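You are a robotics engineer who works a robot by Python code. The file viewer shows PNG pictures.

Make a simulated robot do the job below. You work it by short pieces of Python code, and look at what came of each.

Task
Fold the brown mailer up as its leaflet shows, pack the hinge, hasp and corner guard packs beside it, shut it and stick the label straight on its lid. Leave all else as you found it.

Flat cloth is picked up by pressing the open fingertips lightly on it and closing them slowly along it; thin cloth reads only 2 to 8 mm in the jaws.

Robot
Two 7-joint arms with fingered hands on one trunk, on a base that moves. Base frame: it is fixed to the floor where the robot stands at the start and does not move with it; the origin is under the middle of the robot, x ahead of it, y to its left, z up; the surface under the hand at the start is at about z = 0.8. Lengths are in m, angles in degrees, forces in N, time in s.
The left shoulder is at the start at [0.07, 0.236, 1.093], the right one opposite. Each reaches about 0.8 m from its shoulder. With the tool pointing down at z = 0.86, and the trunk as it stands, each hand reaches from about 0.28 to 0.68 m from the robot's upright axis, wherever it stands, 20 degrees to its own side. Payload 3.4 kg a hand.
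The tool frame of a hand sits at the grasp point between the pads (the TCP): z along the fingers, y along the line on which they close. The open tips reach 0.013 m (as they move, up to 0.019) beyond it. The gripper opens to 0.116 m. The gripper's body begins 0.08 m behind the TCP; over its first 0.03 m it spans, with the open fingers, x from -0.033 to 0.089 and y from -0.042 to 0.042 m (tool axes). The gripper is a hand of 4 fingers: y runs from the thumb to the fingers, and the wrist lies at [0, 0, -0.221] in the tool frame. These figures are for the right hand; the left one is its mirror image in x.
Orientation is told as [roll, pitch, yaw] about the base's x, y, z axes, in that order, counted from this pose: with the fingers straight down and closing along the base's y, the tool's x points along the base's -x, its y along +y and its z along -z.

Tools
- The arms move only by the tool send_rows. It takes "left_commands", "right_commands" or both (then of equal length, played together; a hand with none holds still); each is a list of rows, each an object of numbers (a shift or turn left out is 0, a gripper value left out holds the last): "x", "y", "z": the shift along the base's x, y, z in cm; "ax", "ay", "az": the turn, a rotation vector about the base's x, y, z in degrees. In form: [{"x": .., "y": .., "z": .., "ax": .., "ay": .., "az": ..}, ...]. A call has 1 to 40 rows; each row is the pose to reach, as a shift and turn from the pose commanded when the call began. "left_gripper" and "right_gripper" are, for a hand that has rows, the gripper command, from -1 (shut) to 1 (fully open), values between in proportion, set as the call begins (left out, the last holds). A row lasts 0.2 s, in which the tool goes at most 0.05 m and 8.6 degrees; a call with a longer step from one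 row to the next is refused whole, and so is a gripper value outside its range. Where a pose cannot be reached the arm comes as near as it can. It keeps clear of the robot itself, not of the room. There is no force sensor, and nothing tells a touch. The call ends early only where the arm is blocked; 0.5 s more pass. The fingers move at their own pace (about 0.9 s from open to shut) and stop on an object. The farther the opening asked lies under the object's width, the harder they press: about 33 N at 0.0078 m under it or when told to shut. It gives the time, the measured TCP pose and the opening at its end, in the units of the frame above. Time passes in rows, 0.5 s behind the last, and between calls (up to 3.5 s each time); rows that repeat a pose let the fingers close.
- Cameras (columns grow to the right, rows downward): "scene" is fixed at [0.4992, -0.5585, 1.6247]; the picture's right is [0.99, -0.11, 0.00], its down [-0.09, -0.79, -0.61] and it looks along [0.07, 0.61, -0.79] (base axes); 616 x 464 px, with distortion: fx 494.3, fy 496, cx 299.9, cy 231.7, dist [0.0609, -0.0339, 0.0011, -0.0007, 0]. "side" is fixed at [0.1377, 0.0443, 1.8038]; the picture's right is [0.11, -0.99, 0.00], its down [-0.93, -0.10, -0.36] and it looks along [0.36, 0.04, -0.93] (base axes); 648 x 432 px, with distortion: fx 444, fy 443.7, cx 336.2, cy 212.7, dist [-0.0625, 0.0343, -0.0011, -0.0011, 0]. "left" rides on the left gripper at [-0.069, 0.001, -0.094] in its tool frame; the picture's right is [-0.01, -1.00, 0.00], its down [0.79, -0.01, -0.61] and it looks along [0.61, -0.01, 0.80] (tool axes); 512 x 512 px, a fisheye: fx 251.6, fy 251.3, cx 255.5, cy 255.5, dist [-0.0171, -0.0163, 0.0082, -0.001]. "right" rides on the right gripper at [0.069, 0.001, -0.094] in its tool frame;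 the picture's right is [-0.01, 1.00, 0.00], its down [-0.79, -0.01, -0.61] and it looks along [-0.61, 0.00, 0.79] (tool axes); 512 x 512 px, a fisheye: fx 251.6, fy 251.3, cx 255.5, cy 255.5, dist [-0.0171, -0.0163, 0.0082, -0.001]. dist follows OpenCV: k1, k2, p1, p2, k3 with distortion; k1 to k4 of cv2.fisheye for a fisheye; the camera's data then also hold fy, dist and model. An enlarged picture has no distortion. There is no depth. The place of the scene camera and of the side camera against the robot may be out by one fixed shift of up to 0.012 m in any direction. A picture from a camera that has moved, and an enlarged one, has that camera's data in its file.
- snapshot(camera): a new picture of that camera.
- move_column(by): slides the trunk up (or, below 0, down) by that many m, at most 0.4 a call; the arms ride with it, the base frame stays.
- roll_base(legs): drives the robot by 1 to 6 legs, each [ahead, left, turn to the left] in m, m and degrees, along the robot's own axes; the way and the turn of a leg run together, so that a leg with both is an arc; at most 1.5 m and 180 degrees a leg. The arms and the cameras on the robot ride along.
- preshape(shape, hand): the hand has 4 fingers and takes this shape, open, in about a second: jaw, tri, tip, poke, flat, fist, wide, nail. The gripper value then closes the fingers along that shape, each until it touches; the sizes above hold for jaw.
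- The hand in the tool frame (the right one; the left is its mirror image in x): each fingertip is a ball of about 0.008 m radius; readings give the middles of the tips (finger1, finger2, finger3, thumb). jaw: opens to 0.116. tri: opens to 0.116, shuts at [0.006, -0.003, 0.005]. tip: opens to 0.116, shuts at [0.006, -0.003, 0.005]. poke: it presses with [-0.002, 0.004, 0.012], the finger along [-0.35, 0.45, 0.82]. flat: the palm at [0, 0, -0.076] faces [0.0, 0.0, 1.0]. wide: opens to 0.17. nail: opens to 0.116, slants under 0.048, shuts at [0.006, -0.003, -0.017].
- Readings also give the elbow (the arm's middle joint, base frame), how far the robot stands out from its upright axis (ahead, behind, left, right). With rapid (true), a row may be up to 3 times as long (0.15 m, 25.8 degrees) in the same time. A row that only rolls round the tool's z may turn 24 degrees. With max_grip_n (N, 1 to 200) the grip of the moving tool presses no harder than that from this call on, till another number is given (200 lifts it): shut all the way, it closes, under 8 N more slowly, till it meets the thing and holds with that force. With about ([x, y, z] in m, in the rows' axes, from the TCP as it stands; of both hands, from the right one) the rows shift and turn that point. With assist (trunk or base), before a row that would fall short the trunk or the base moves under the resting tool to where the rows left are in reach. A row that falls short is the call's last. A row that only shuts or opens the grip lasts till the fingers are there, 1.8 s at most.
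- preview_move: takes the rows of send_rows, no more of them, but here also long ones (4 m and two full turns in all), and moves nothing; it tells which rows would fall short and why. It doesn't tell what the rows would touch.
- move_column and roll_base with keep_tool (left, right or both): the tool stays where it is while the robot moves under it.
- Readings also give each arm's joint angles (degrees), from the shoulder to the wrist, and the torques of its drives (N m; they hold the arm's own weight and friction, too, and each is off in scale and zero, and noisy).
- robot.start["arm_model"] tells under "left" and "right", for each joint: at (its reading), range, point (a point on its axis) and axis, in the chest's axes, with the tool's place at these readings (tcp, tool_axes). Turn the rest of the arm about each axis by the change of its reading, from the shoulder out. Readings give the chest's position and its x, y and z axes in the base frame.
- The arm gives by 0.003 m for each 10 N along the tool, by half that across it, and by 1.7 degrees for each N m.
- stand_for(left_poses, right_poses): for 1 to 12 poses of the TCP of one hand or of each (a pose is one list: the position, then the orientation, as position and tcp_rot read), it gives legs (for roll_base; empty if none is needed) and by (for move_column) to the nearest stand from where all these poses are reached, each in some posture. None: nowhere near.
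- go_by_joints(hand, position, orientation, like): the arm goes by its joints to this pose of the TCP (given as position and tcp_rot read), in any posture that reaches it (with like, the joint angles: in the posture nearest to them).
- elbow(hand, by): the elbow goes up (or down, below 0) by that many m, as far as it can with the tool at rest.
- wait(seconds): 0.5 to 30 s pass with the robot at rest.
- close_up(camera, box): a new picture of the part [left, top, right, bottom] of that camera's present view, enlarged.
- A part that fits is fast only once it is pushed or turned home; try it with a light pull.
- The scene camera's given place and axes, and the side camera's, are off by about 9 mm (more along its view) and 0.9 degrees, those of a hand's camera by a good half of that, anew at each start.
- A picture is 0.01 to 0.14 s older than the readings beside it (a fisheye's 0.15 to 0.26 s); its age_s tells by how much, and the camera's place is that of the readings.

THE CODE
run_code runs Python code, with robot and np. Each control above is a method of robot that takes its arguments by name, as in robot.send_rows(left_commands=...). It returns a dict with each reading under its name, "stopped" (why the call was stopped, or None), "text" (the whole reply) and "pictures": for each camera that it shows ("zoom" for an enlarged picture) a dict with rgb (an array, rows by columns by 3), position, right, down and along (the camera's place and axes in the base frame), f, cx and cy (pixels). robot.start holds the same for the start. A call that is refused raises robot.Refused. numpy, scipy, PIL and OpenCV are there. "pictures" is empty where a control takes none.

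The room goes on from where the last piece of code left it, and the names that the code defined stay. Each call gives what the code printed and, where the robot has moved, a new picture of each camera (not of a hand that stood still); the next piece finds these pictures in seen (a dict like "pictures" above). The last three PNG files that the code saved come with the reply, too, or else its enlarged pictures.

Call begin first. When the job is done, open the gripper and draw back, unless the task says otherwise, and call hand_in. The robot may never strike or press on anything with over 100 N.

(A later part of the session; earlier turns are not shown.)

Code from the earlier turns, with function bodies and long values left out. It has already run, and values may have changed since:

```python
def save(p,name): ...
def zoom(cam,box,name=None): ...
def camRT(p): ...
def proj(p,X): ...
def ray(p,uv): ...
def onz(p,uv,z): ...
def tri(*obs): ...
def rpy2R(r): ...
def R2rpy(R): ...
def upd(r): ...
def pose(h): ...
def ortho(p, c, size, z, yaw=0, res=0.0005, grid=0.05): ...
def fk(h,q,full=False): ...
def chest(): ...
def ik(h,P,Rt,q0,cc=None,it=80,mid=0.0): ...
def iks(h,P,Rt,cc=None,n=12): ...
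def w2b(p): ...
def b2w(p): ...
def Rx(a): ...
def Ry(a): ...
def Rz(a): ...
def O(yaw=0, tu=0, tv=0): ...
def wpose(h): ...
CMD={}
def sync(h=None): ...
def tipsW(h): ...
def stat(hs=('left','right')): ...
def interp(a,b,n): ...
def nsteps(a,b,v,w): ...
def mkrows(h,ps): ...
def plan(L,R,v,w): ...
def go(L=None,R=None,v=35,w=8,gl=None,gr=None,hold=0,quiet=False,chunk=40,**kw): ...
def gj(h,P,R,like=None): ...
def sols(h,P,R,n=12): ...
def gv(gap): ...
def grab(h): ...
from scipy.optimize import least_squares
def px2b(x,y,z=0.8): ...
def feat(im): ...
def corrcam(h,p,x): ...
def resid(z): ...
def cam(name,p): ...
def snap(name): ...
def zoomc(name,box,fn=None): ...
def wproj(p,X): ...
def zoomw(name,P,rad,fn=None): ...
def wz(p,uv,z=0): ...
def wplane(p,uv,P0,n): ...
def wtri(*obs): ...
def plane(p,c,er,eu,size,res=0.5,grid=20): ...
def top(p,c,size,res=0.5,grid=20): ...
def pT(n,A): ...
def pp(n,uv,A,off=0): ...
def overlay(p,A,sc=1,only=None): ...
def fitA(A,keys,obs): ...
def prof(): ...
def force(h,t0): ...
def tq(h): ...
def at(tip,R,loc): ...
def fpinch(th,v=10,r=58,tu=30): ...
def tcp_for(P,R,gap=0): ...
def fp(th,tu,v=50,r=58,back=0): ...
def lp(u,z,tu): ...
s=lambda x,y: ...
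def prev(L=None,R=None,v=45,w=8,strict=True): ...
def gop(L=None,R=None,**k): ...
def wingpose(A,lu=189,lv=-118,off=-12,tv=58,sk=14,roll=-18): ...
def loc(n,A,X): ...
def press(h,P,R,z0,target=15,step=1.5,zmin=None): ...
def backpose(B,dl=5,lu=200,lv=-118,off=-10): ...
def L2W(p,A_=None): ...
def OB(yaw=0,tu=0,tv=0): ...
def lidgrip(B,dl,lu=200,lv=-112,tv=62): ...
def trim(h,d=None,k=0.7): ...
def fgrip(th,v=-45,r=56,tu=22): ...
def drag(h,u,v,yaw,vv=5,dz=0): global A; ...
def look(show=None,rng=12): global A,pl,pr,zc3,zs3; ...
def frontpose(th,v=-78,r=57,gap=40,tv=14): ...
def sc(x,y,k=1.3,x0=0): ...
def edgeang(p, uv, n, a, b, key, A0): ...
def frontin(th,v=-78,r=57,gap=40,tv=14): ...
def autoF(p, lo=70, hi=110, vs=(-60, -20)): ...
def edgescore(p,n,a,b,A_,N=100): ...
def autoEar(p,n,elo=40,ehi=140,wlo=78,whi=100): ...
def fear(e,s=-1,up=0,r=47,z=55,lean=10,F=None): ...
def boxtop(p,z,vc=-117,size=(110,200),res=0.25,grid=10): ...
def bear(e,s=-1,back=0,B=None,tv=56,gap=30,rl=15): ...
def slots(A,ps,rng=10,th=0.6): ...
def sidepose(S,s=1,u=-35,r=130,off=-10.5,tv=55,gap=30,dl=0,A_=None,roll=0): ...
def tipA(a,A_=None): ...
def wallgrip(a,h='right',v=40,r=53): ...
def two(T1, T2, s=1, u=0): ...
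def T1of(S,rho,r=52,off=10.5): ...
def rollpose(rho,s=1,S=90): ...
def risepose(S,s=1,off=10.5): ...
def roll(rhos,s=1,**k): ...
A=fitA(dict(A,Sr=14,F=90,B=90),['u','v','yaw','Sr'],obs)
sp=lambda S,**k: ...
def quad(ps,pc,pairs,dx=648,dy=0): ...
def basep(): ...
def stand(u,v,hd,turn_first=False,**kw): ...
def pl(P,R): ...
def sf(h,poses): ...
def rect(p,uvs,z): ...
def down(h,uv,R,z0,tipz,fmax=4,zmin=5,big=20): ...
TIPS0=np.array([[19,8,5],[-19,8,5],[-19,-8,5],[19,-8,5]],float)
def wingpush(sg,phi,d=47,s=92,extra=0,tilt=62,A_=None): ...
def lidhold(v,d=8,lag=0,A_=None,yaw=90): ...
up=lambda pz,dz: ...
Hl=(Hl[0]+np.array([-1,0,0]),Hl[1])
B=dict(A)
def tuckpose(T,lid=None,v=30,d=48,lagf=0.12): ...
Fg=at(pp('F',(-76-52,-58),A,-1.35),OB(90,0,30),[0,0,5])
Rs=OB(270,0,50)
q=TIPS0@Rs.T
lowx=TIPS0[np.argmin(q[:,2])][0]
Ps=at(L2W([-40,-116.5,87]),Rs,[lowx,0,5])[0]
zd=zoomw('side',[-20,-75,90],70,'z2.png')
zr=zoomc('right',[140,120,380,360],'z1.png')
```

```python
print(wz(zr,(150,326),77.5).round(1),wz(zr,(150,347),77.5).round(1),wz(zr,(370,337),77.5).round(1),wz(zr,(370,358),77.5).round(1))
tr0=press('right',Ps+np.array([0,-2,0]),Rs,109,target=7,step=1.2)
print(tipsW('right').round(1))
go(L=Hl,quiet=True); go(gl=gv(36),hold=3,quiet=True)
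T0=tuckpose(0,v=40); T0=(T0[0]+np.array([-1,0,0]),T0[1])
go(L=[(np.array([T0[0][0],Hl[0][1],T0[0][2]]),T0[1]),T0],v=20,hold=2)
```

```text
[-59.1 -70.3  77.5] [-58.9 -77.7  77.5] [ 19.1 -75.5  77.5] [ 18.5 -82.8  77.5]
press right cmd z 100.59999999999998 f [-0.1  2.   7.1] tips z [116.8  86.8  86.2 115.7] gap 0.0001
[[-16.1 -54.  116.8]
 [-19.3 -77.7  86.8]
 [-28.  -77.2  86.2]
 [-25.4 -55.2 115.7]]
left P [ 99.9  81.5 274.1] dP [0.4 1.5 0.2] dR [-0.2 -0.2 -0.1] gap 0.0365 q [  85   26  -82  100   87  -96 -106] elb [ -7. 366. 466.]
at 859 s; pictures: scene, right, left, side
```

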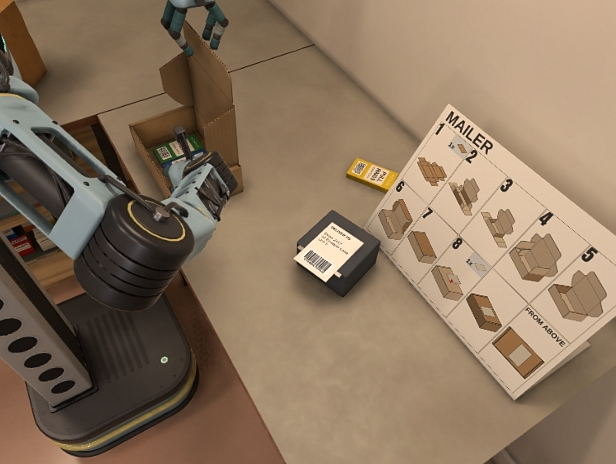

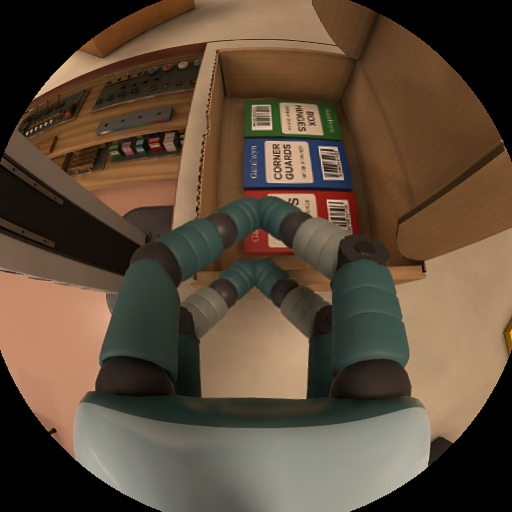

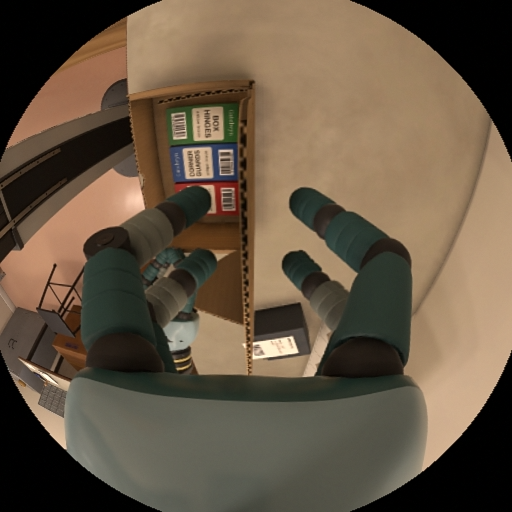

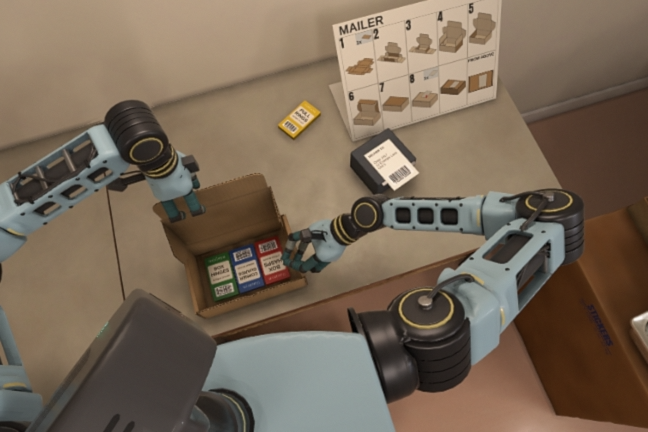

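```python
go(gl=gv(10),hold=2,quiet=True)
go(gl=-1,hold=4,max_grip_n=28); t0=tq('left'); print(tipsW('left').round(1))
def tp(T,**k):
    P,R=tuckpose(T,v=40,**k); return (P+np.array([-1,0,0]),R)
for Ta,Tb in ((0,25),(25,50)):
    go(L=[tp(T) for T in np.linspace(Ta+5,Tb,5)],v=8,w=5,hold=1); print(force('left',t0).round(1),force('right',tr0).round(1))
B=dict(A); B['T']=50; B['lid']=-4.6
zs=zoomw('scene',[70,40,200],150); save(overlay(zs,B,2),'z1.png')
```

```text
left P [ 98.9  81.3 272.6] dP [-0.6  1.3 -1.3] dR [-0.1 -0.1 -0.2] gap 0.0006 q [  84   26  -82  100   87  -96 -106] elb [ -8. 366. 463.]
[[ 92.8 100.  268.2]
 [ 92.3  62.1 268.8]
 [105.2  62.5 268.9]
 [104.8 100.2 269. ]]
left P [ 82.7  79.7 272.3] dP [ 0.2 -0.3  1.8] dR [ 0.1  0.3 -0.2] gap 0.0006 q [ 86  30 -87 120  69 -93 -90] elb [-15. 385. 467.]
[-2.5  4.  11.6] [0.5 0.7 6.2]
left P [ 64.1  80.  265.2] dP [-4.3 -0.1  6.1] dR [-0.  -0.3 -0.2] gap 0.0012 q [ 85  29 -98 134  42 -97 -74] elb [-10. 377. 465.]
[ 0.1  1.5 24.2] [2.7 4.4 3.5]
at 866 s; pictures: scene, left, side, z1.png
```

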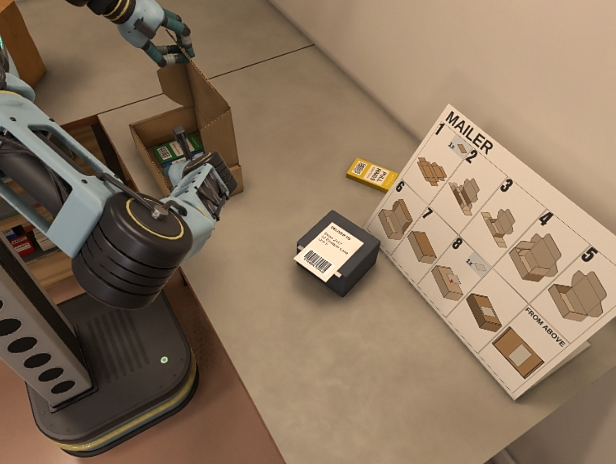

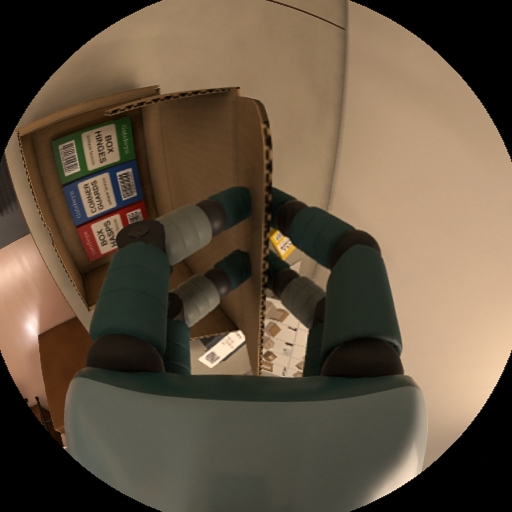

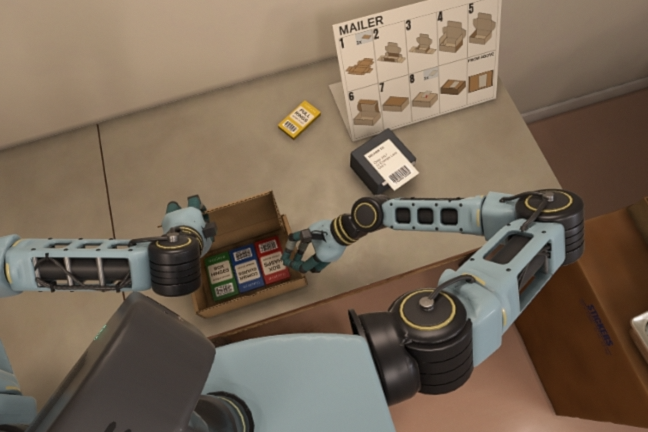

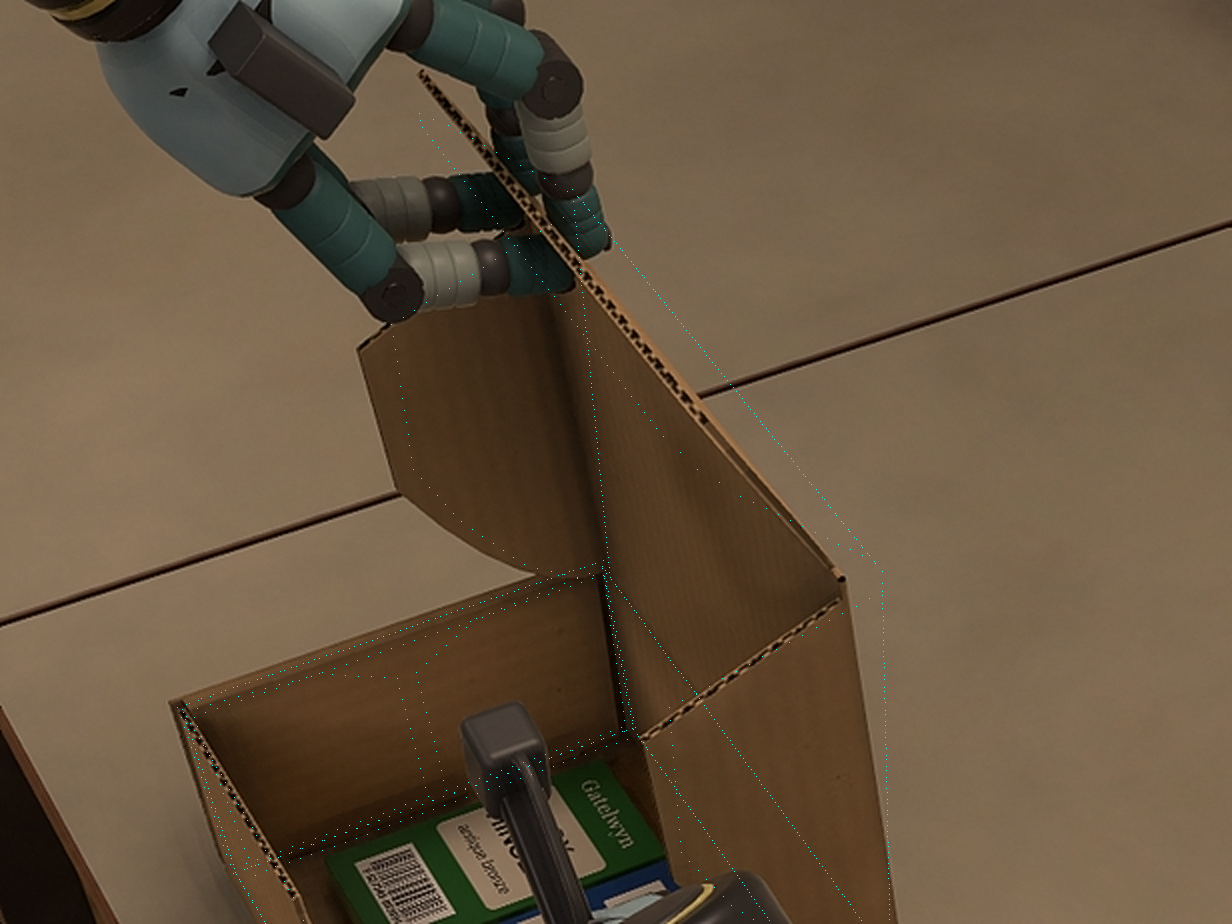

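```python
for Ta,Tb in ((50,64),(64,78)):
    gop(L=[tp(T) for T in np.linspace(Ta+3.5,Tb,4)],v=8,w=5,hold=1); print(force('left',t0).round(1),force('right',tr0).round(1))
B=dict(A); B['T']=74; B['lid']=-5
zs=zoomw('scene',[70,40,200],150); save(overlay(zs,B,2),'z1.png')
```

```text
left P [ 61.7  81.5 254.3] dP [-1.2  1.4  4.6] dR [-0.1 -0.5 -0.2] gap 0.0018 q [  84   25 -108  137   24 -103  -66] elb [ -6. 362. 452.]
[ 3.4  0.3 20.3] [2.1 3.6 4.8]
left P [ 59.8  80.  243.9] dP [ 0.1 -0.2  5.1] dR [ 0.2 -0.4 -0.3] gap 0.0018 q [  82   19 -118  135    9 -110  -60] elb [ -4. 338. 441.]
[ 6.1 -0.9 17.3] [1.4 3.4 5. ]
at 869 s; pictures: scene, left, side, z1.png
```

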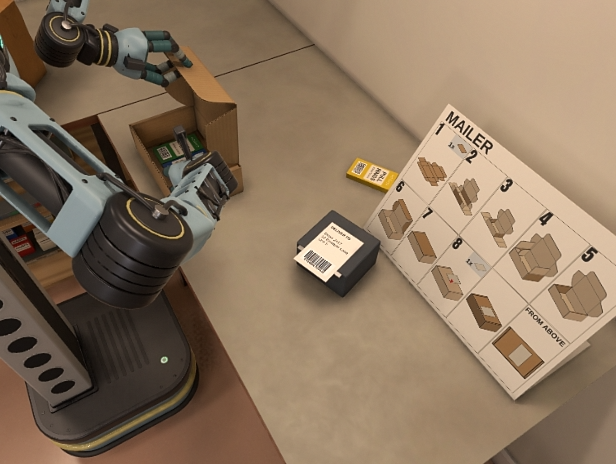

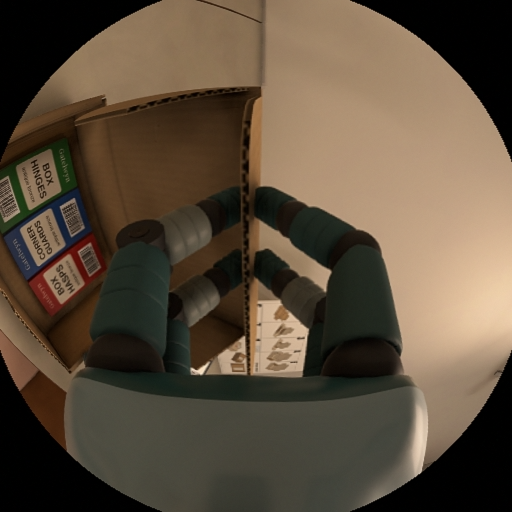

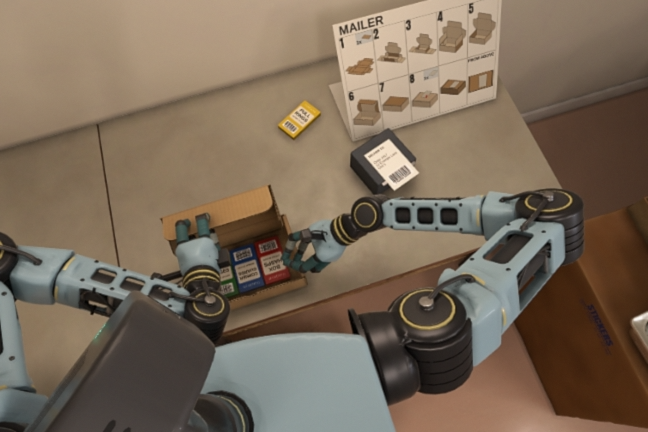

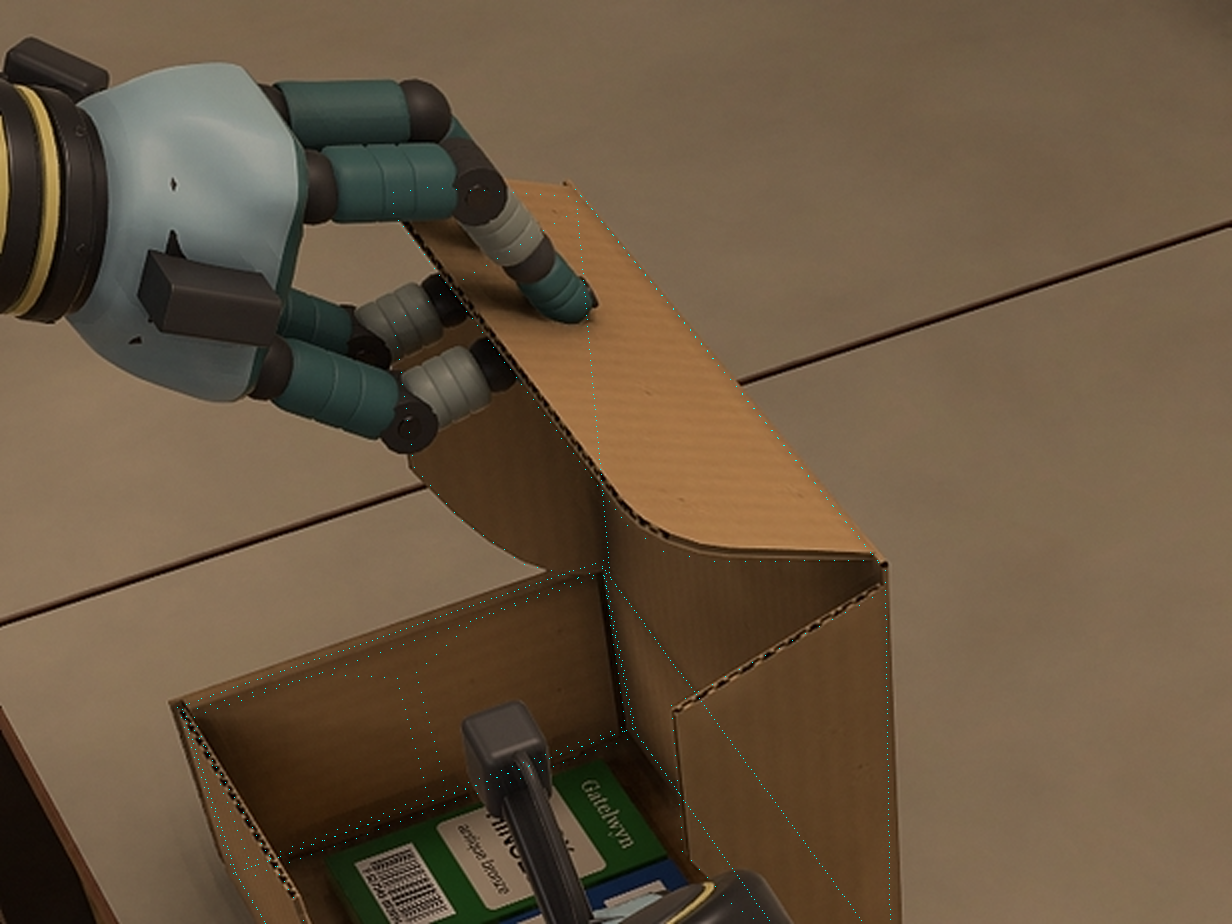

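```python
path=[tp(T,lagf=0.12+0.03*(T-78)/28) for T in np.linspace(82,106,7)]
gop(L=path,v=8,w=5,hold=1); print(force('left',t0).round(1),force('right',tr0).round(1))
B=dict(A); B['T']=102; B['lid']=-8
zs=zoomw('scene',[70,40,200],150); save(overlay(zs,B,2),'z1.png')
```

```text
left P [ 60.7  76.4 219.7] dP [-0.4 -3.8  4.7] dR [-0.  -0.6 -0.6] gap 0.0018 q [  60   21 -121  123  -33 -114  -71] elb [-43. 348. 344.]
[ 17.4 -10.2  12.3] [0.7 2.1 5.8]
at 871 s; pictures: scene, left, side, z1.png
```

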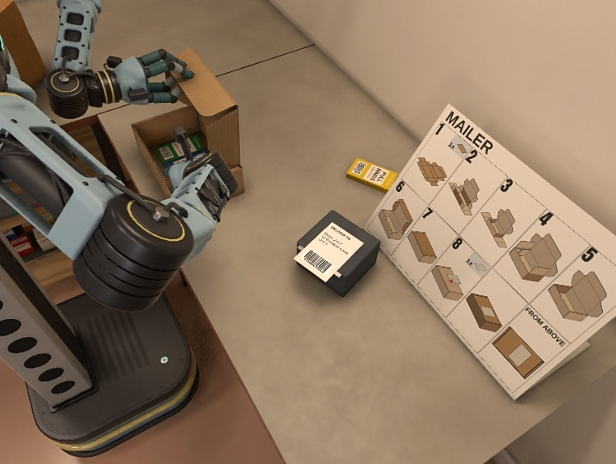

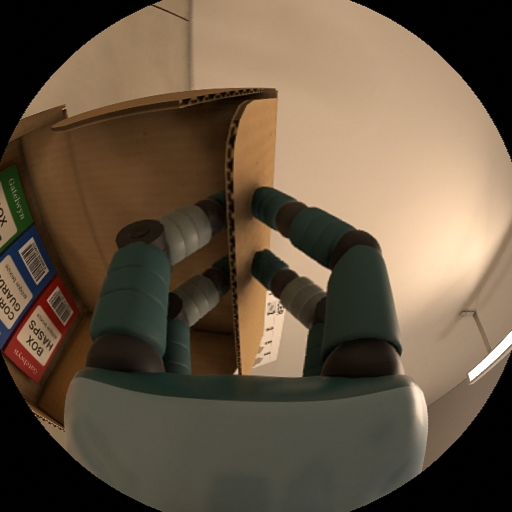

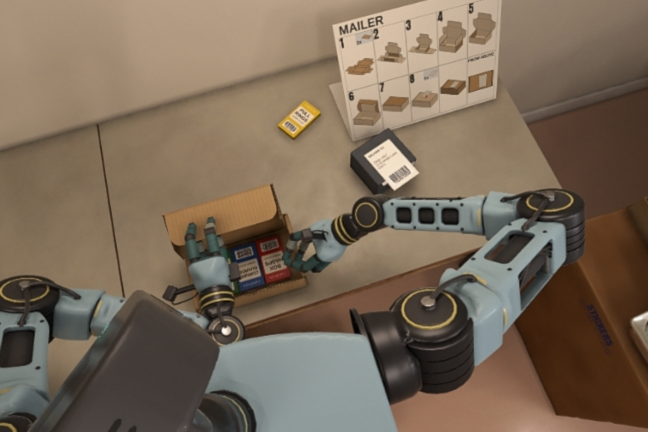

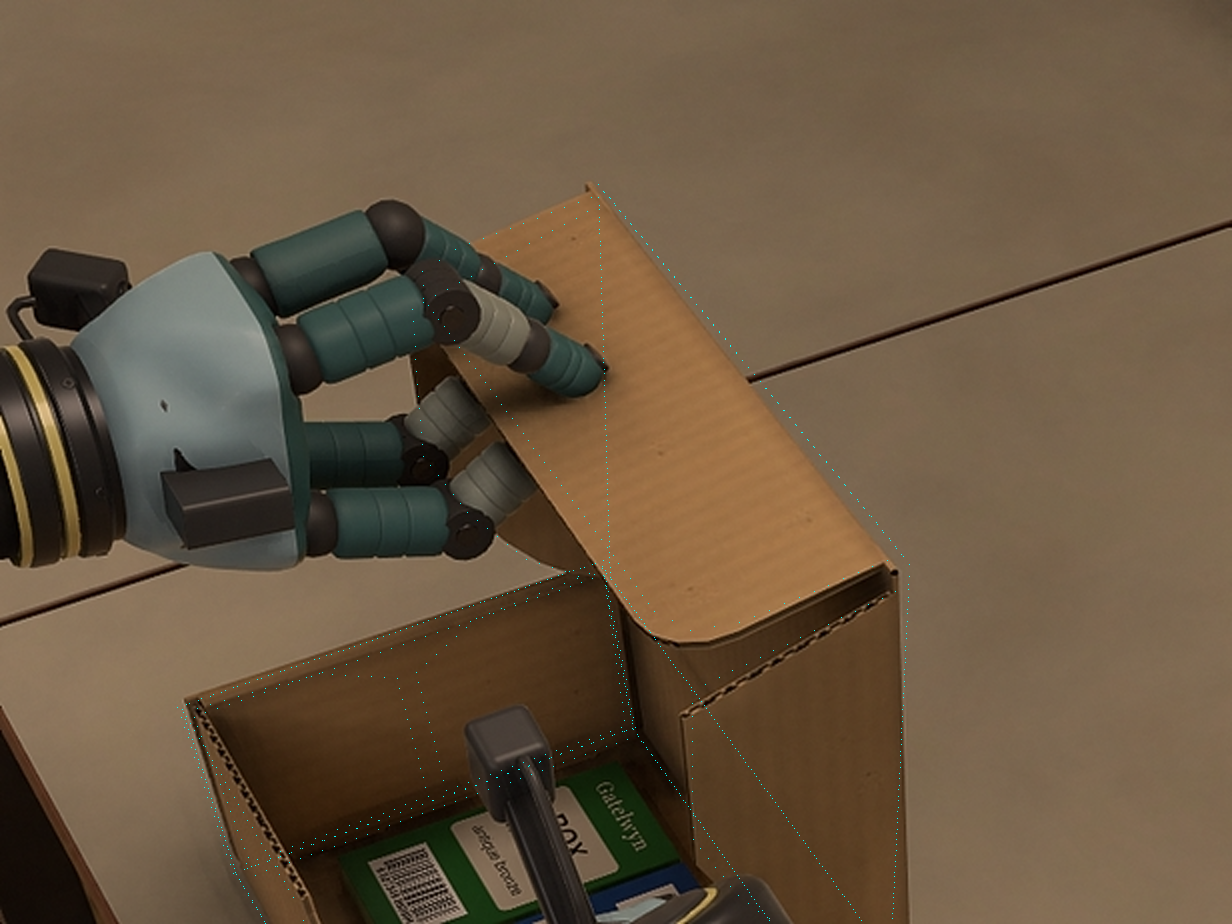

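```python
go(L=[tp(T,lagf=0.12+0.03*max(T-78,0)/28) for T in np.linspace(102,64,10)],v=8,w=5,hold=1); print(force('left',t0).round(1))
go(gl=gv(40),hold=4,quiet=True)
P,R=CMD['left']
gop(L=[(P-45*R[:,2],R)],v=15,hold=1)
zs=zoomw('scene',[50,40,170],190); z_s=zs
B=dict(A); B['T']=62; B['lid']=-3; B['u']+=3
save(overlay(zs,B,2),'z1.png')
```

```text
left P [ 63.   79.2 251.5] dP [ 0.  -0.9  1.8] dR [-0.1  0.1 -0.1] gap 0.0018 q [  60   28  -91  136    9 -108  -86] elb [-41. 377. 362.]
[11.8 -7.9  2.5]
left P [ 29.5  79.8 278.9] dP [ 1.4 -0.5  0.8] dR [0. 0. 0.] gap 0.0396 q [  73   24  -98  143   21 -115  -72] elb [-13. 356. 412.]
at 877 s; pictures: scene, left, side, z1.png
```

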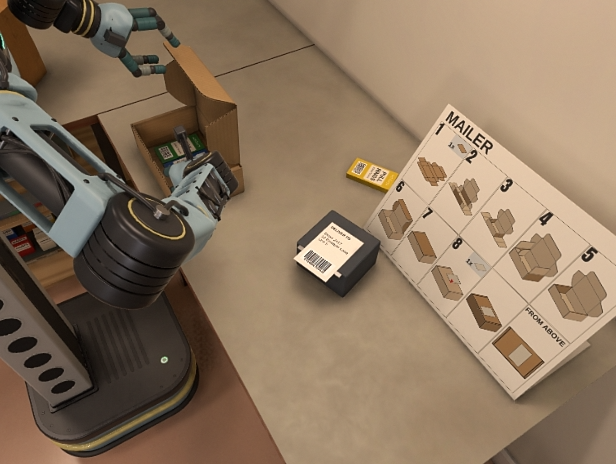

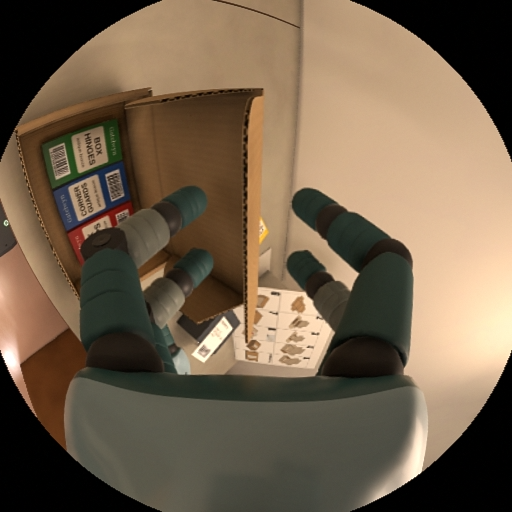

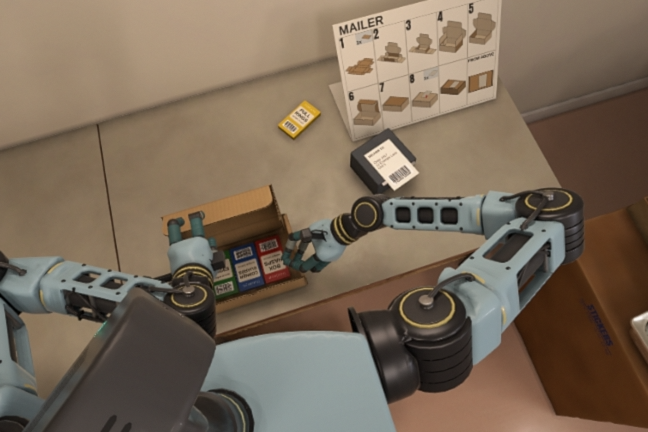

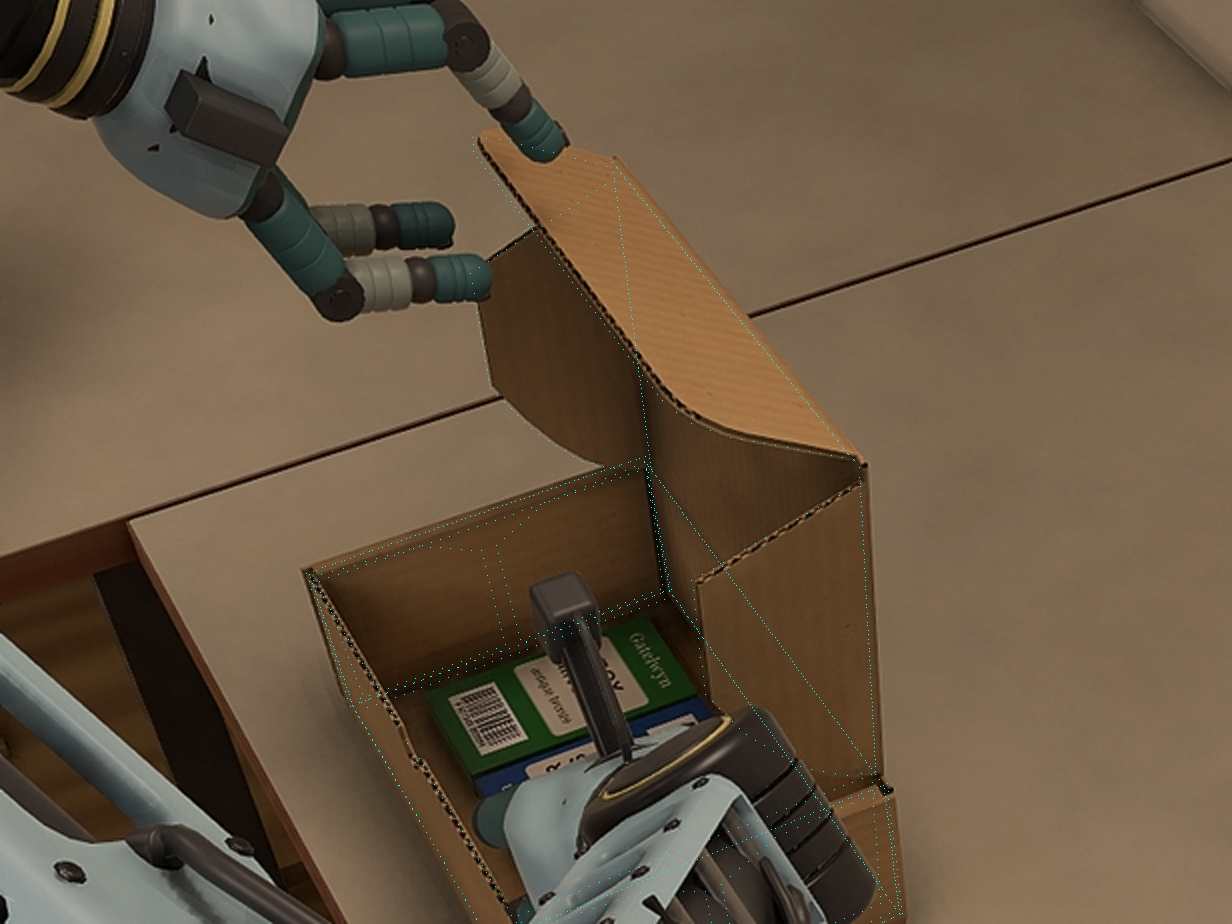

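```python
gop(L=[([30,75,295],O(90,35)),([70,60,310],O(90,5))],v=15,quiet=True)
go(R=(CMD['right'][0]+np.array([0,-3,15]),Rs),v=8,quiet=True)
gop(R=[([-10,-170,150],O(-80,0,50)),([60,-220,180],O(-30,0,25)),([170,-170,170],O(60,0,20))],gr=1,v=30)
go(gl=gv(59),hold=2)
A.update(u=21,T=61,lid=-3)
zs=zoomw('scene',[50,40,130],190); zd=zoomw('side',[40,40,120],190)
save(overlay(zs,A,2),'z1.png'); save(overlay(zd,A,2),'z2.png')
```

```text
right P [ 169.2 -169.9  169.6] dP [-0.8  0.1 -0.4] dR [ 0.3 -0.3 -0.1] gap 0.1156 q [  68   51  -80   87   94  -72 -119] elb [ -99. -396.  426.]
left P [ 70.4  60.3 309.1] dP [ 0.4  0.3 -0.9] dR [-0.1  0.  -0.2] gap 0.058 q [  86   24  -79  109   84 -100  -95] elb [ -1. 356. 477.]
at 887 s; pictures: scene, right, left, side, z1.png, z2.png
```

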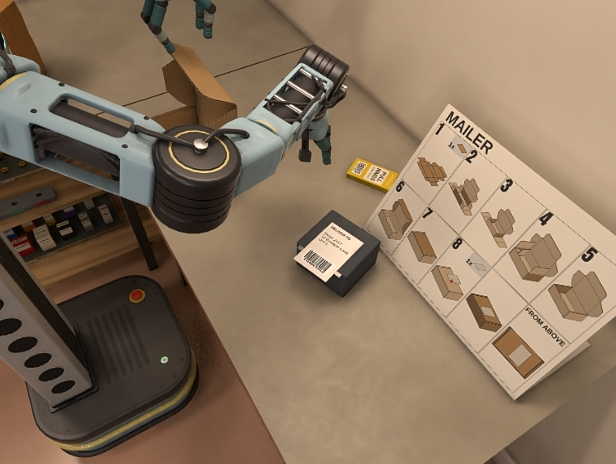

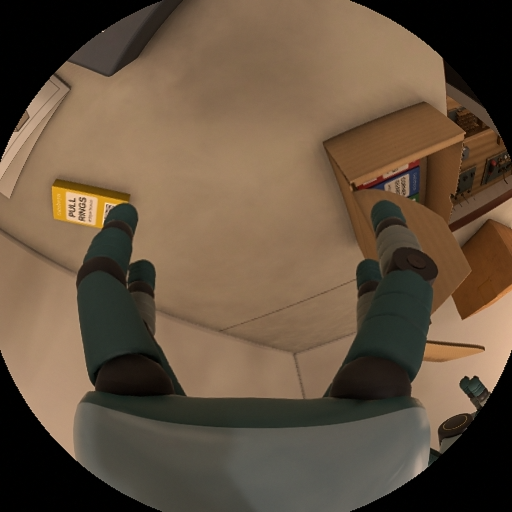

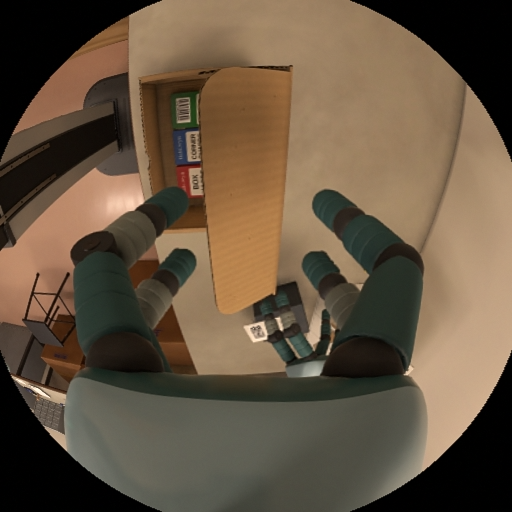

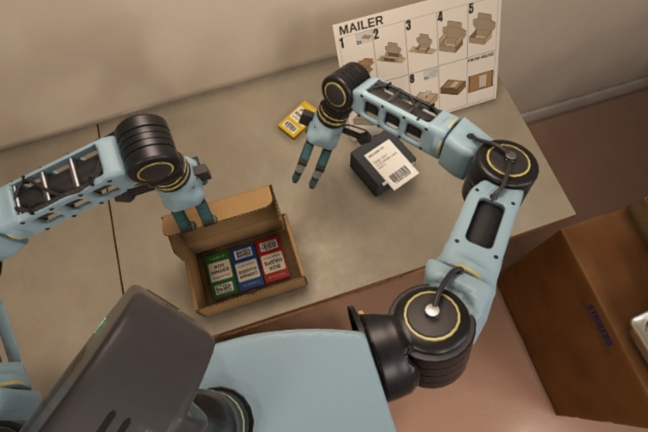

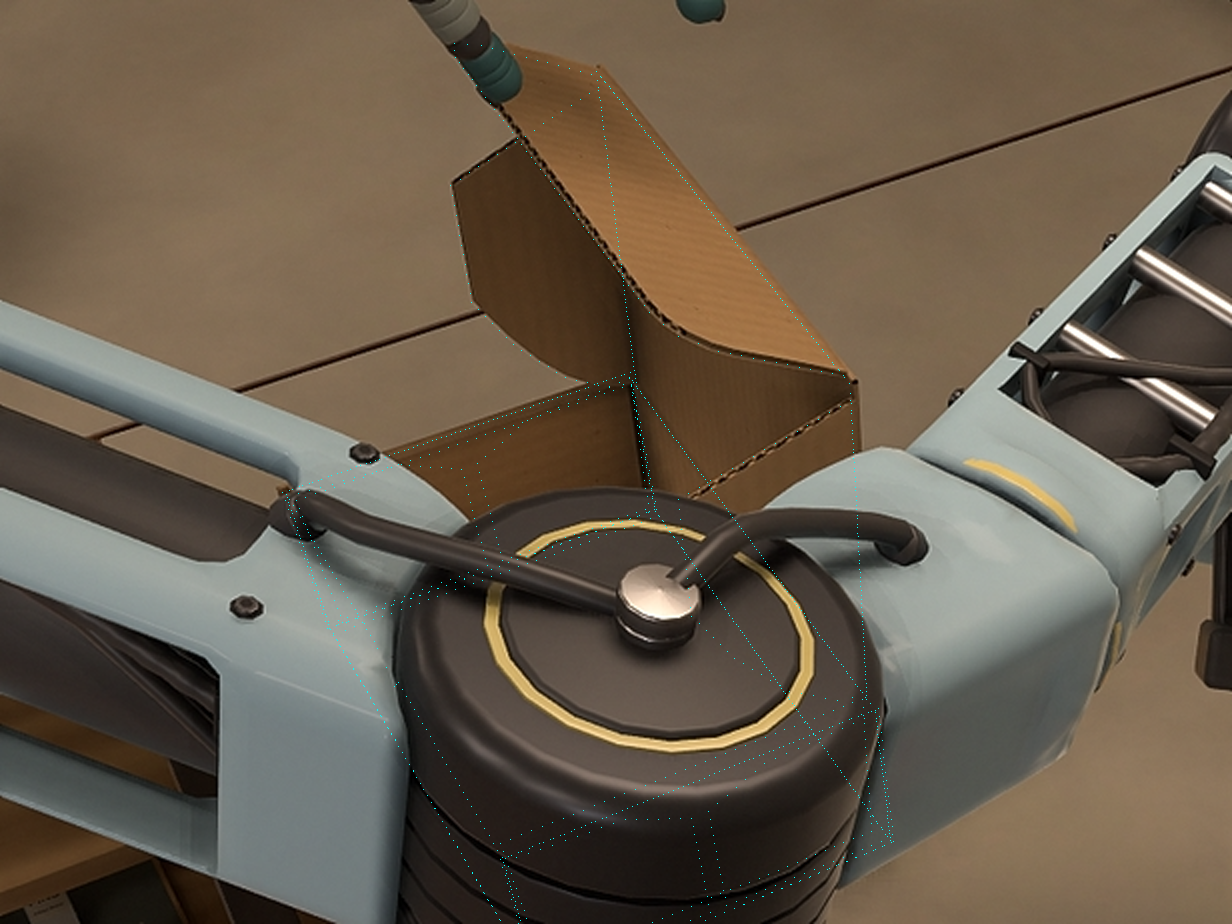

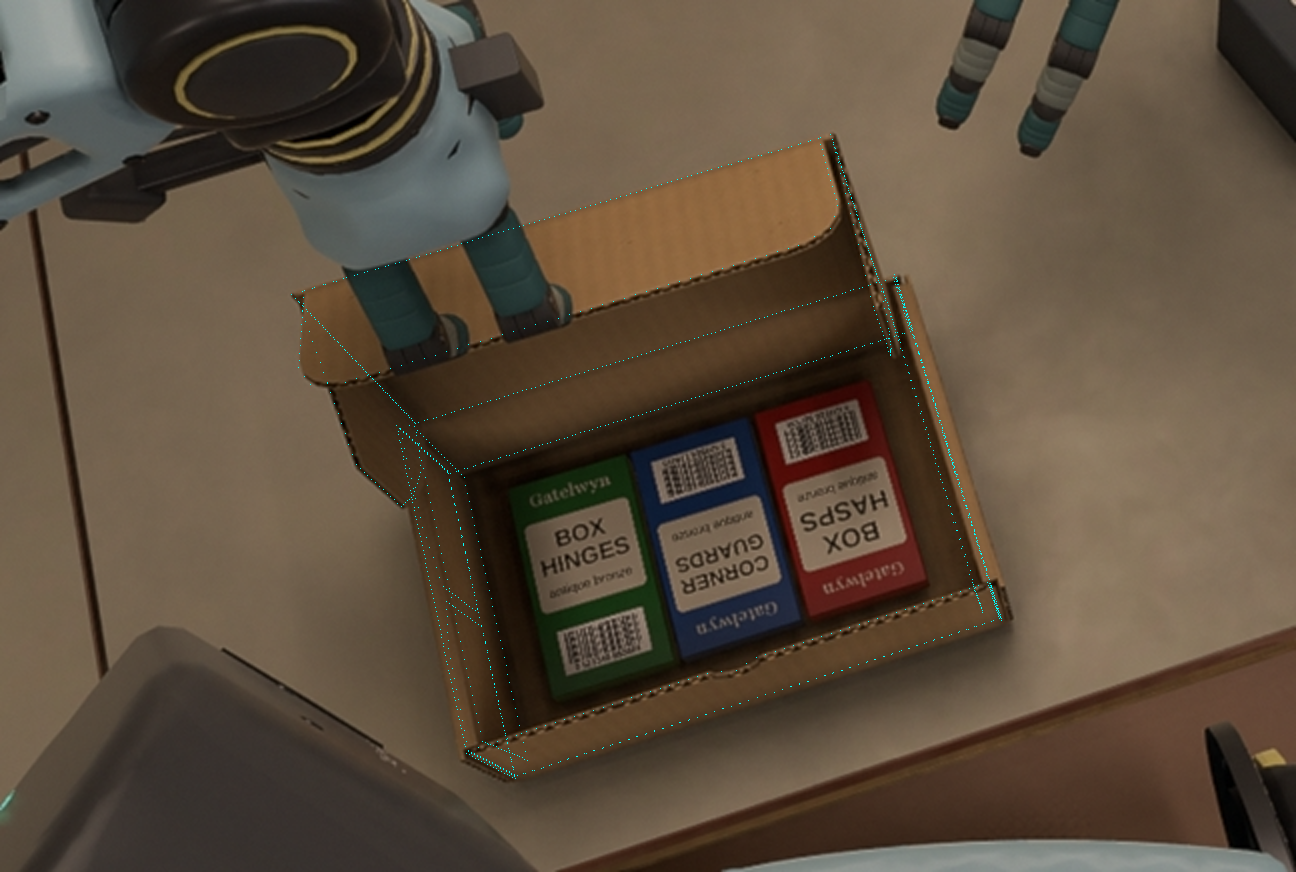

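```python
def fit2(A,keys,obs):
    # obs: (picture, uv, panel, flat point, off)
    def f(x):
        B=dict(A); B.update(zip(keys,x))
        return np.concatenate([(wproj(p,pp(n,q,B,o))[0]-np.array(uv))*np.linalg.norm(w2b(pp(n,q,B,o))-p['position'])*1000/p['f'] for p,uv,n,q,o in obs])
    s=least_squares(f,[A.get(k,0) for k in keys]); B=dict(A); B.update({k:round(float(x),1) for k,x in zip(keys,s.x)})
    print({k:B[k] for k in keys},'res mm',s.fun.round(1)); return B
h=lambda x,y:(x/2,y/2)
A2=fit2(A,['u','v','yaw','lid'],[(zd,h(467,753),'F',(-151,116),-1.3),(zd,h(994,584),'F',(-151,-116),-1.3),(zd,h(832,136),'lid',(297,-110),-1.3),(zd,h(296,298),'lid',(297,110),-1.3),(zs,h(855,381),'lid',(297,-110),-1.3),(zs,h(600,66),'lid',(297,110),-1.3)])
gop(R=[([80,-230,170],O(0,0,30)),([10,-215,120],O(-90,0,75))],v=30,hold=1)
zr=zoomc('right',[110,0,400,290]); save(overlay(zr,A2,2),'z1.png')
```

```text
{'u': 20.6, 'v': 39.4, 'yaw': -0.2, 'lid': -2.7} res mm [ 1.7 -0.1 -1.8  0.3  0.9 -1.7 -2.4 -2.2 -1.1  1.7 -1.8  1.6]
right P [  10.  -213.9  121. ] dP [0.  1.1 1. ] dR [0.1 0.3 0.1] gap 0.1156 q [ 34  70 -78  80 164 -71 -41] elb [-207. -443.  394.]
at 891 s; pictures: scene, right, side, z1.png
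```

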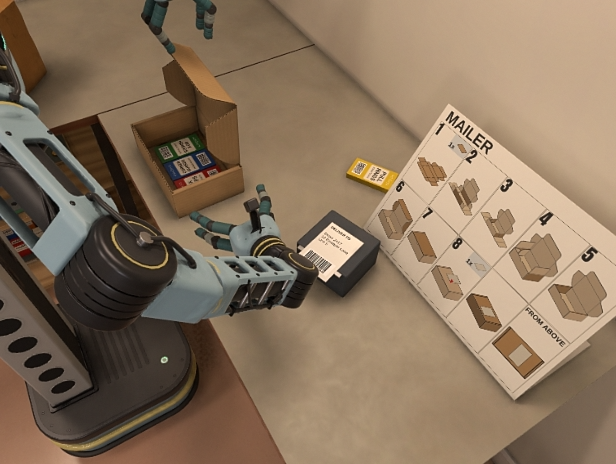

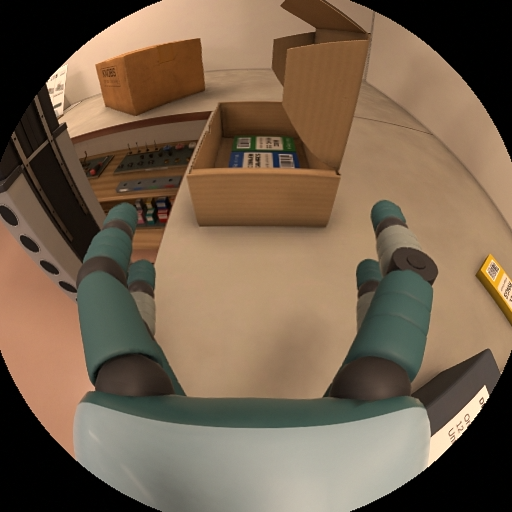

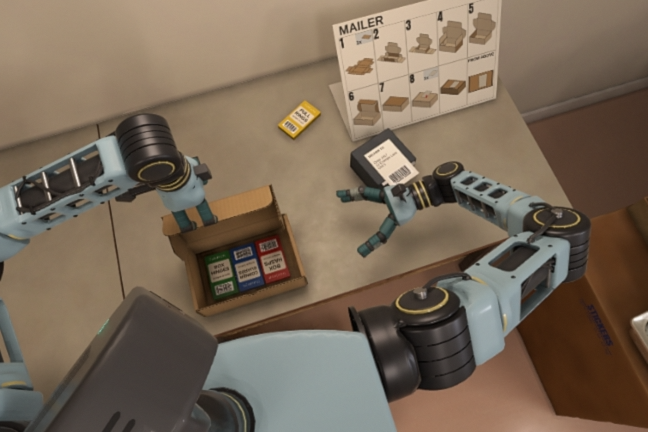

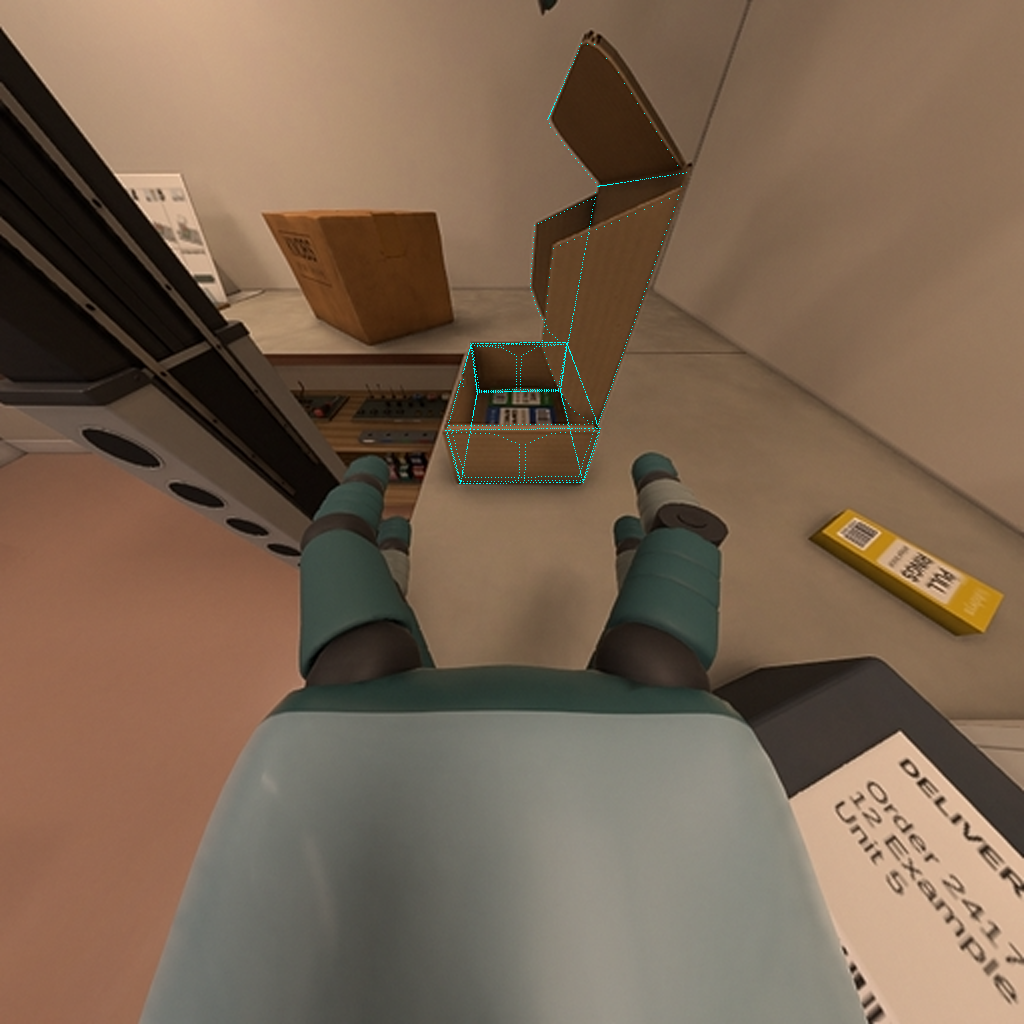

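```python
A.update(u=20.6,v=39.6,yaw=-0.3,lid=-2.7)
WB=75.0
def pushpose(th,ph,d2=17,tau=0,e=0,v=0,A_=None):
    B=dict(A_ or A); B['lid']=90-th; B['T']=ph
    return at(pp('T',(297+d2,v),B,-10.9-e),Rz(B['yaw'])@O(90,tau),[0,WB/2,5])
print(tipsW('left').round(1))
p0=pushpose(92.7,61,e=8)
gop(L=[up(p0,50),p0],v=15,hold=1,quiet=True)
gop(L=[pushpose(th,61+min(8,(92.7-th)*0.4)) for th in np.linspace(92.7,62,8)],v=8,hold=1)
B=dict(A); B['lid']=28; B['T']=69
zr=zoomc('right',[160,20,380,240]); save(overlay(zr,B,2),'z1.png')
zd=zoomw('side',[40,40,120],170); save(overlay(zd,B,2),'z2.png')
```

```text
[[ 34.8  78.1 302.7]
 [ 34.1  39.7 303.5]
 [107.5  40.  310.2]
 [108.   76.3 308.6]]
left P [ 46.6  38.1 218.7] dP [-0.2 -1.4  1.2] dR [0.  0.2 0. ] gap 0.0585 q [ 76  21 -85 106  77 -94 -94] elb [ -5. 340. 428.]
at 897 s; pictures: scene, left, side, z1.png, z2.png
```

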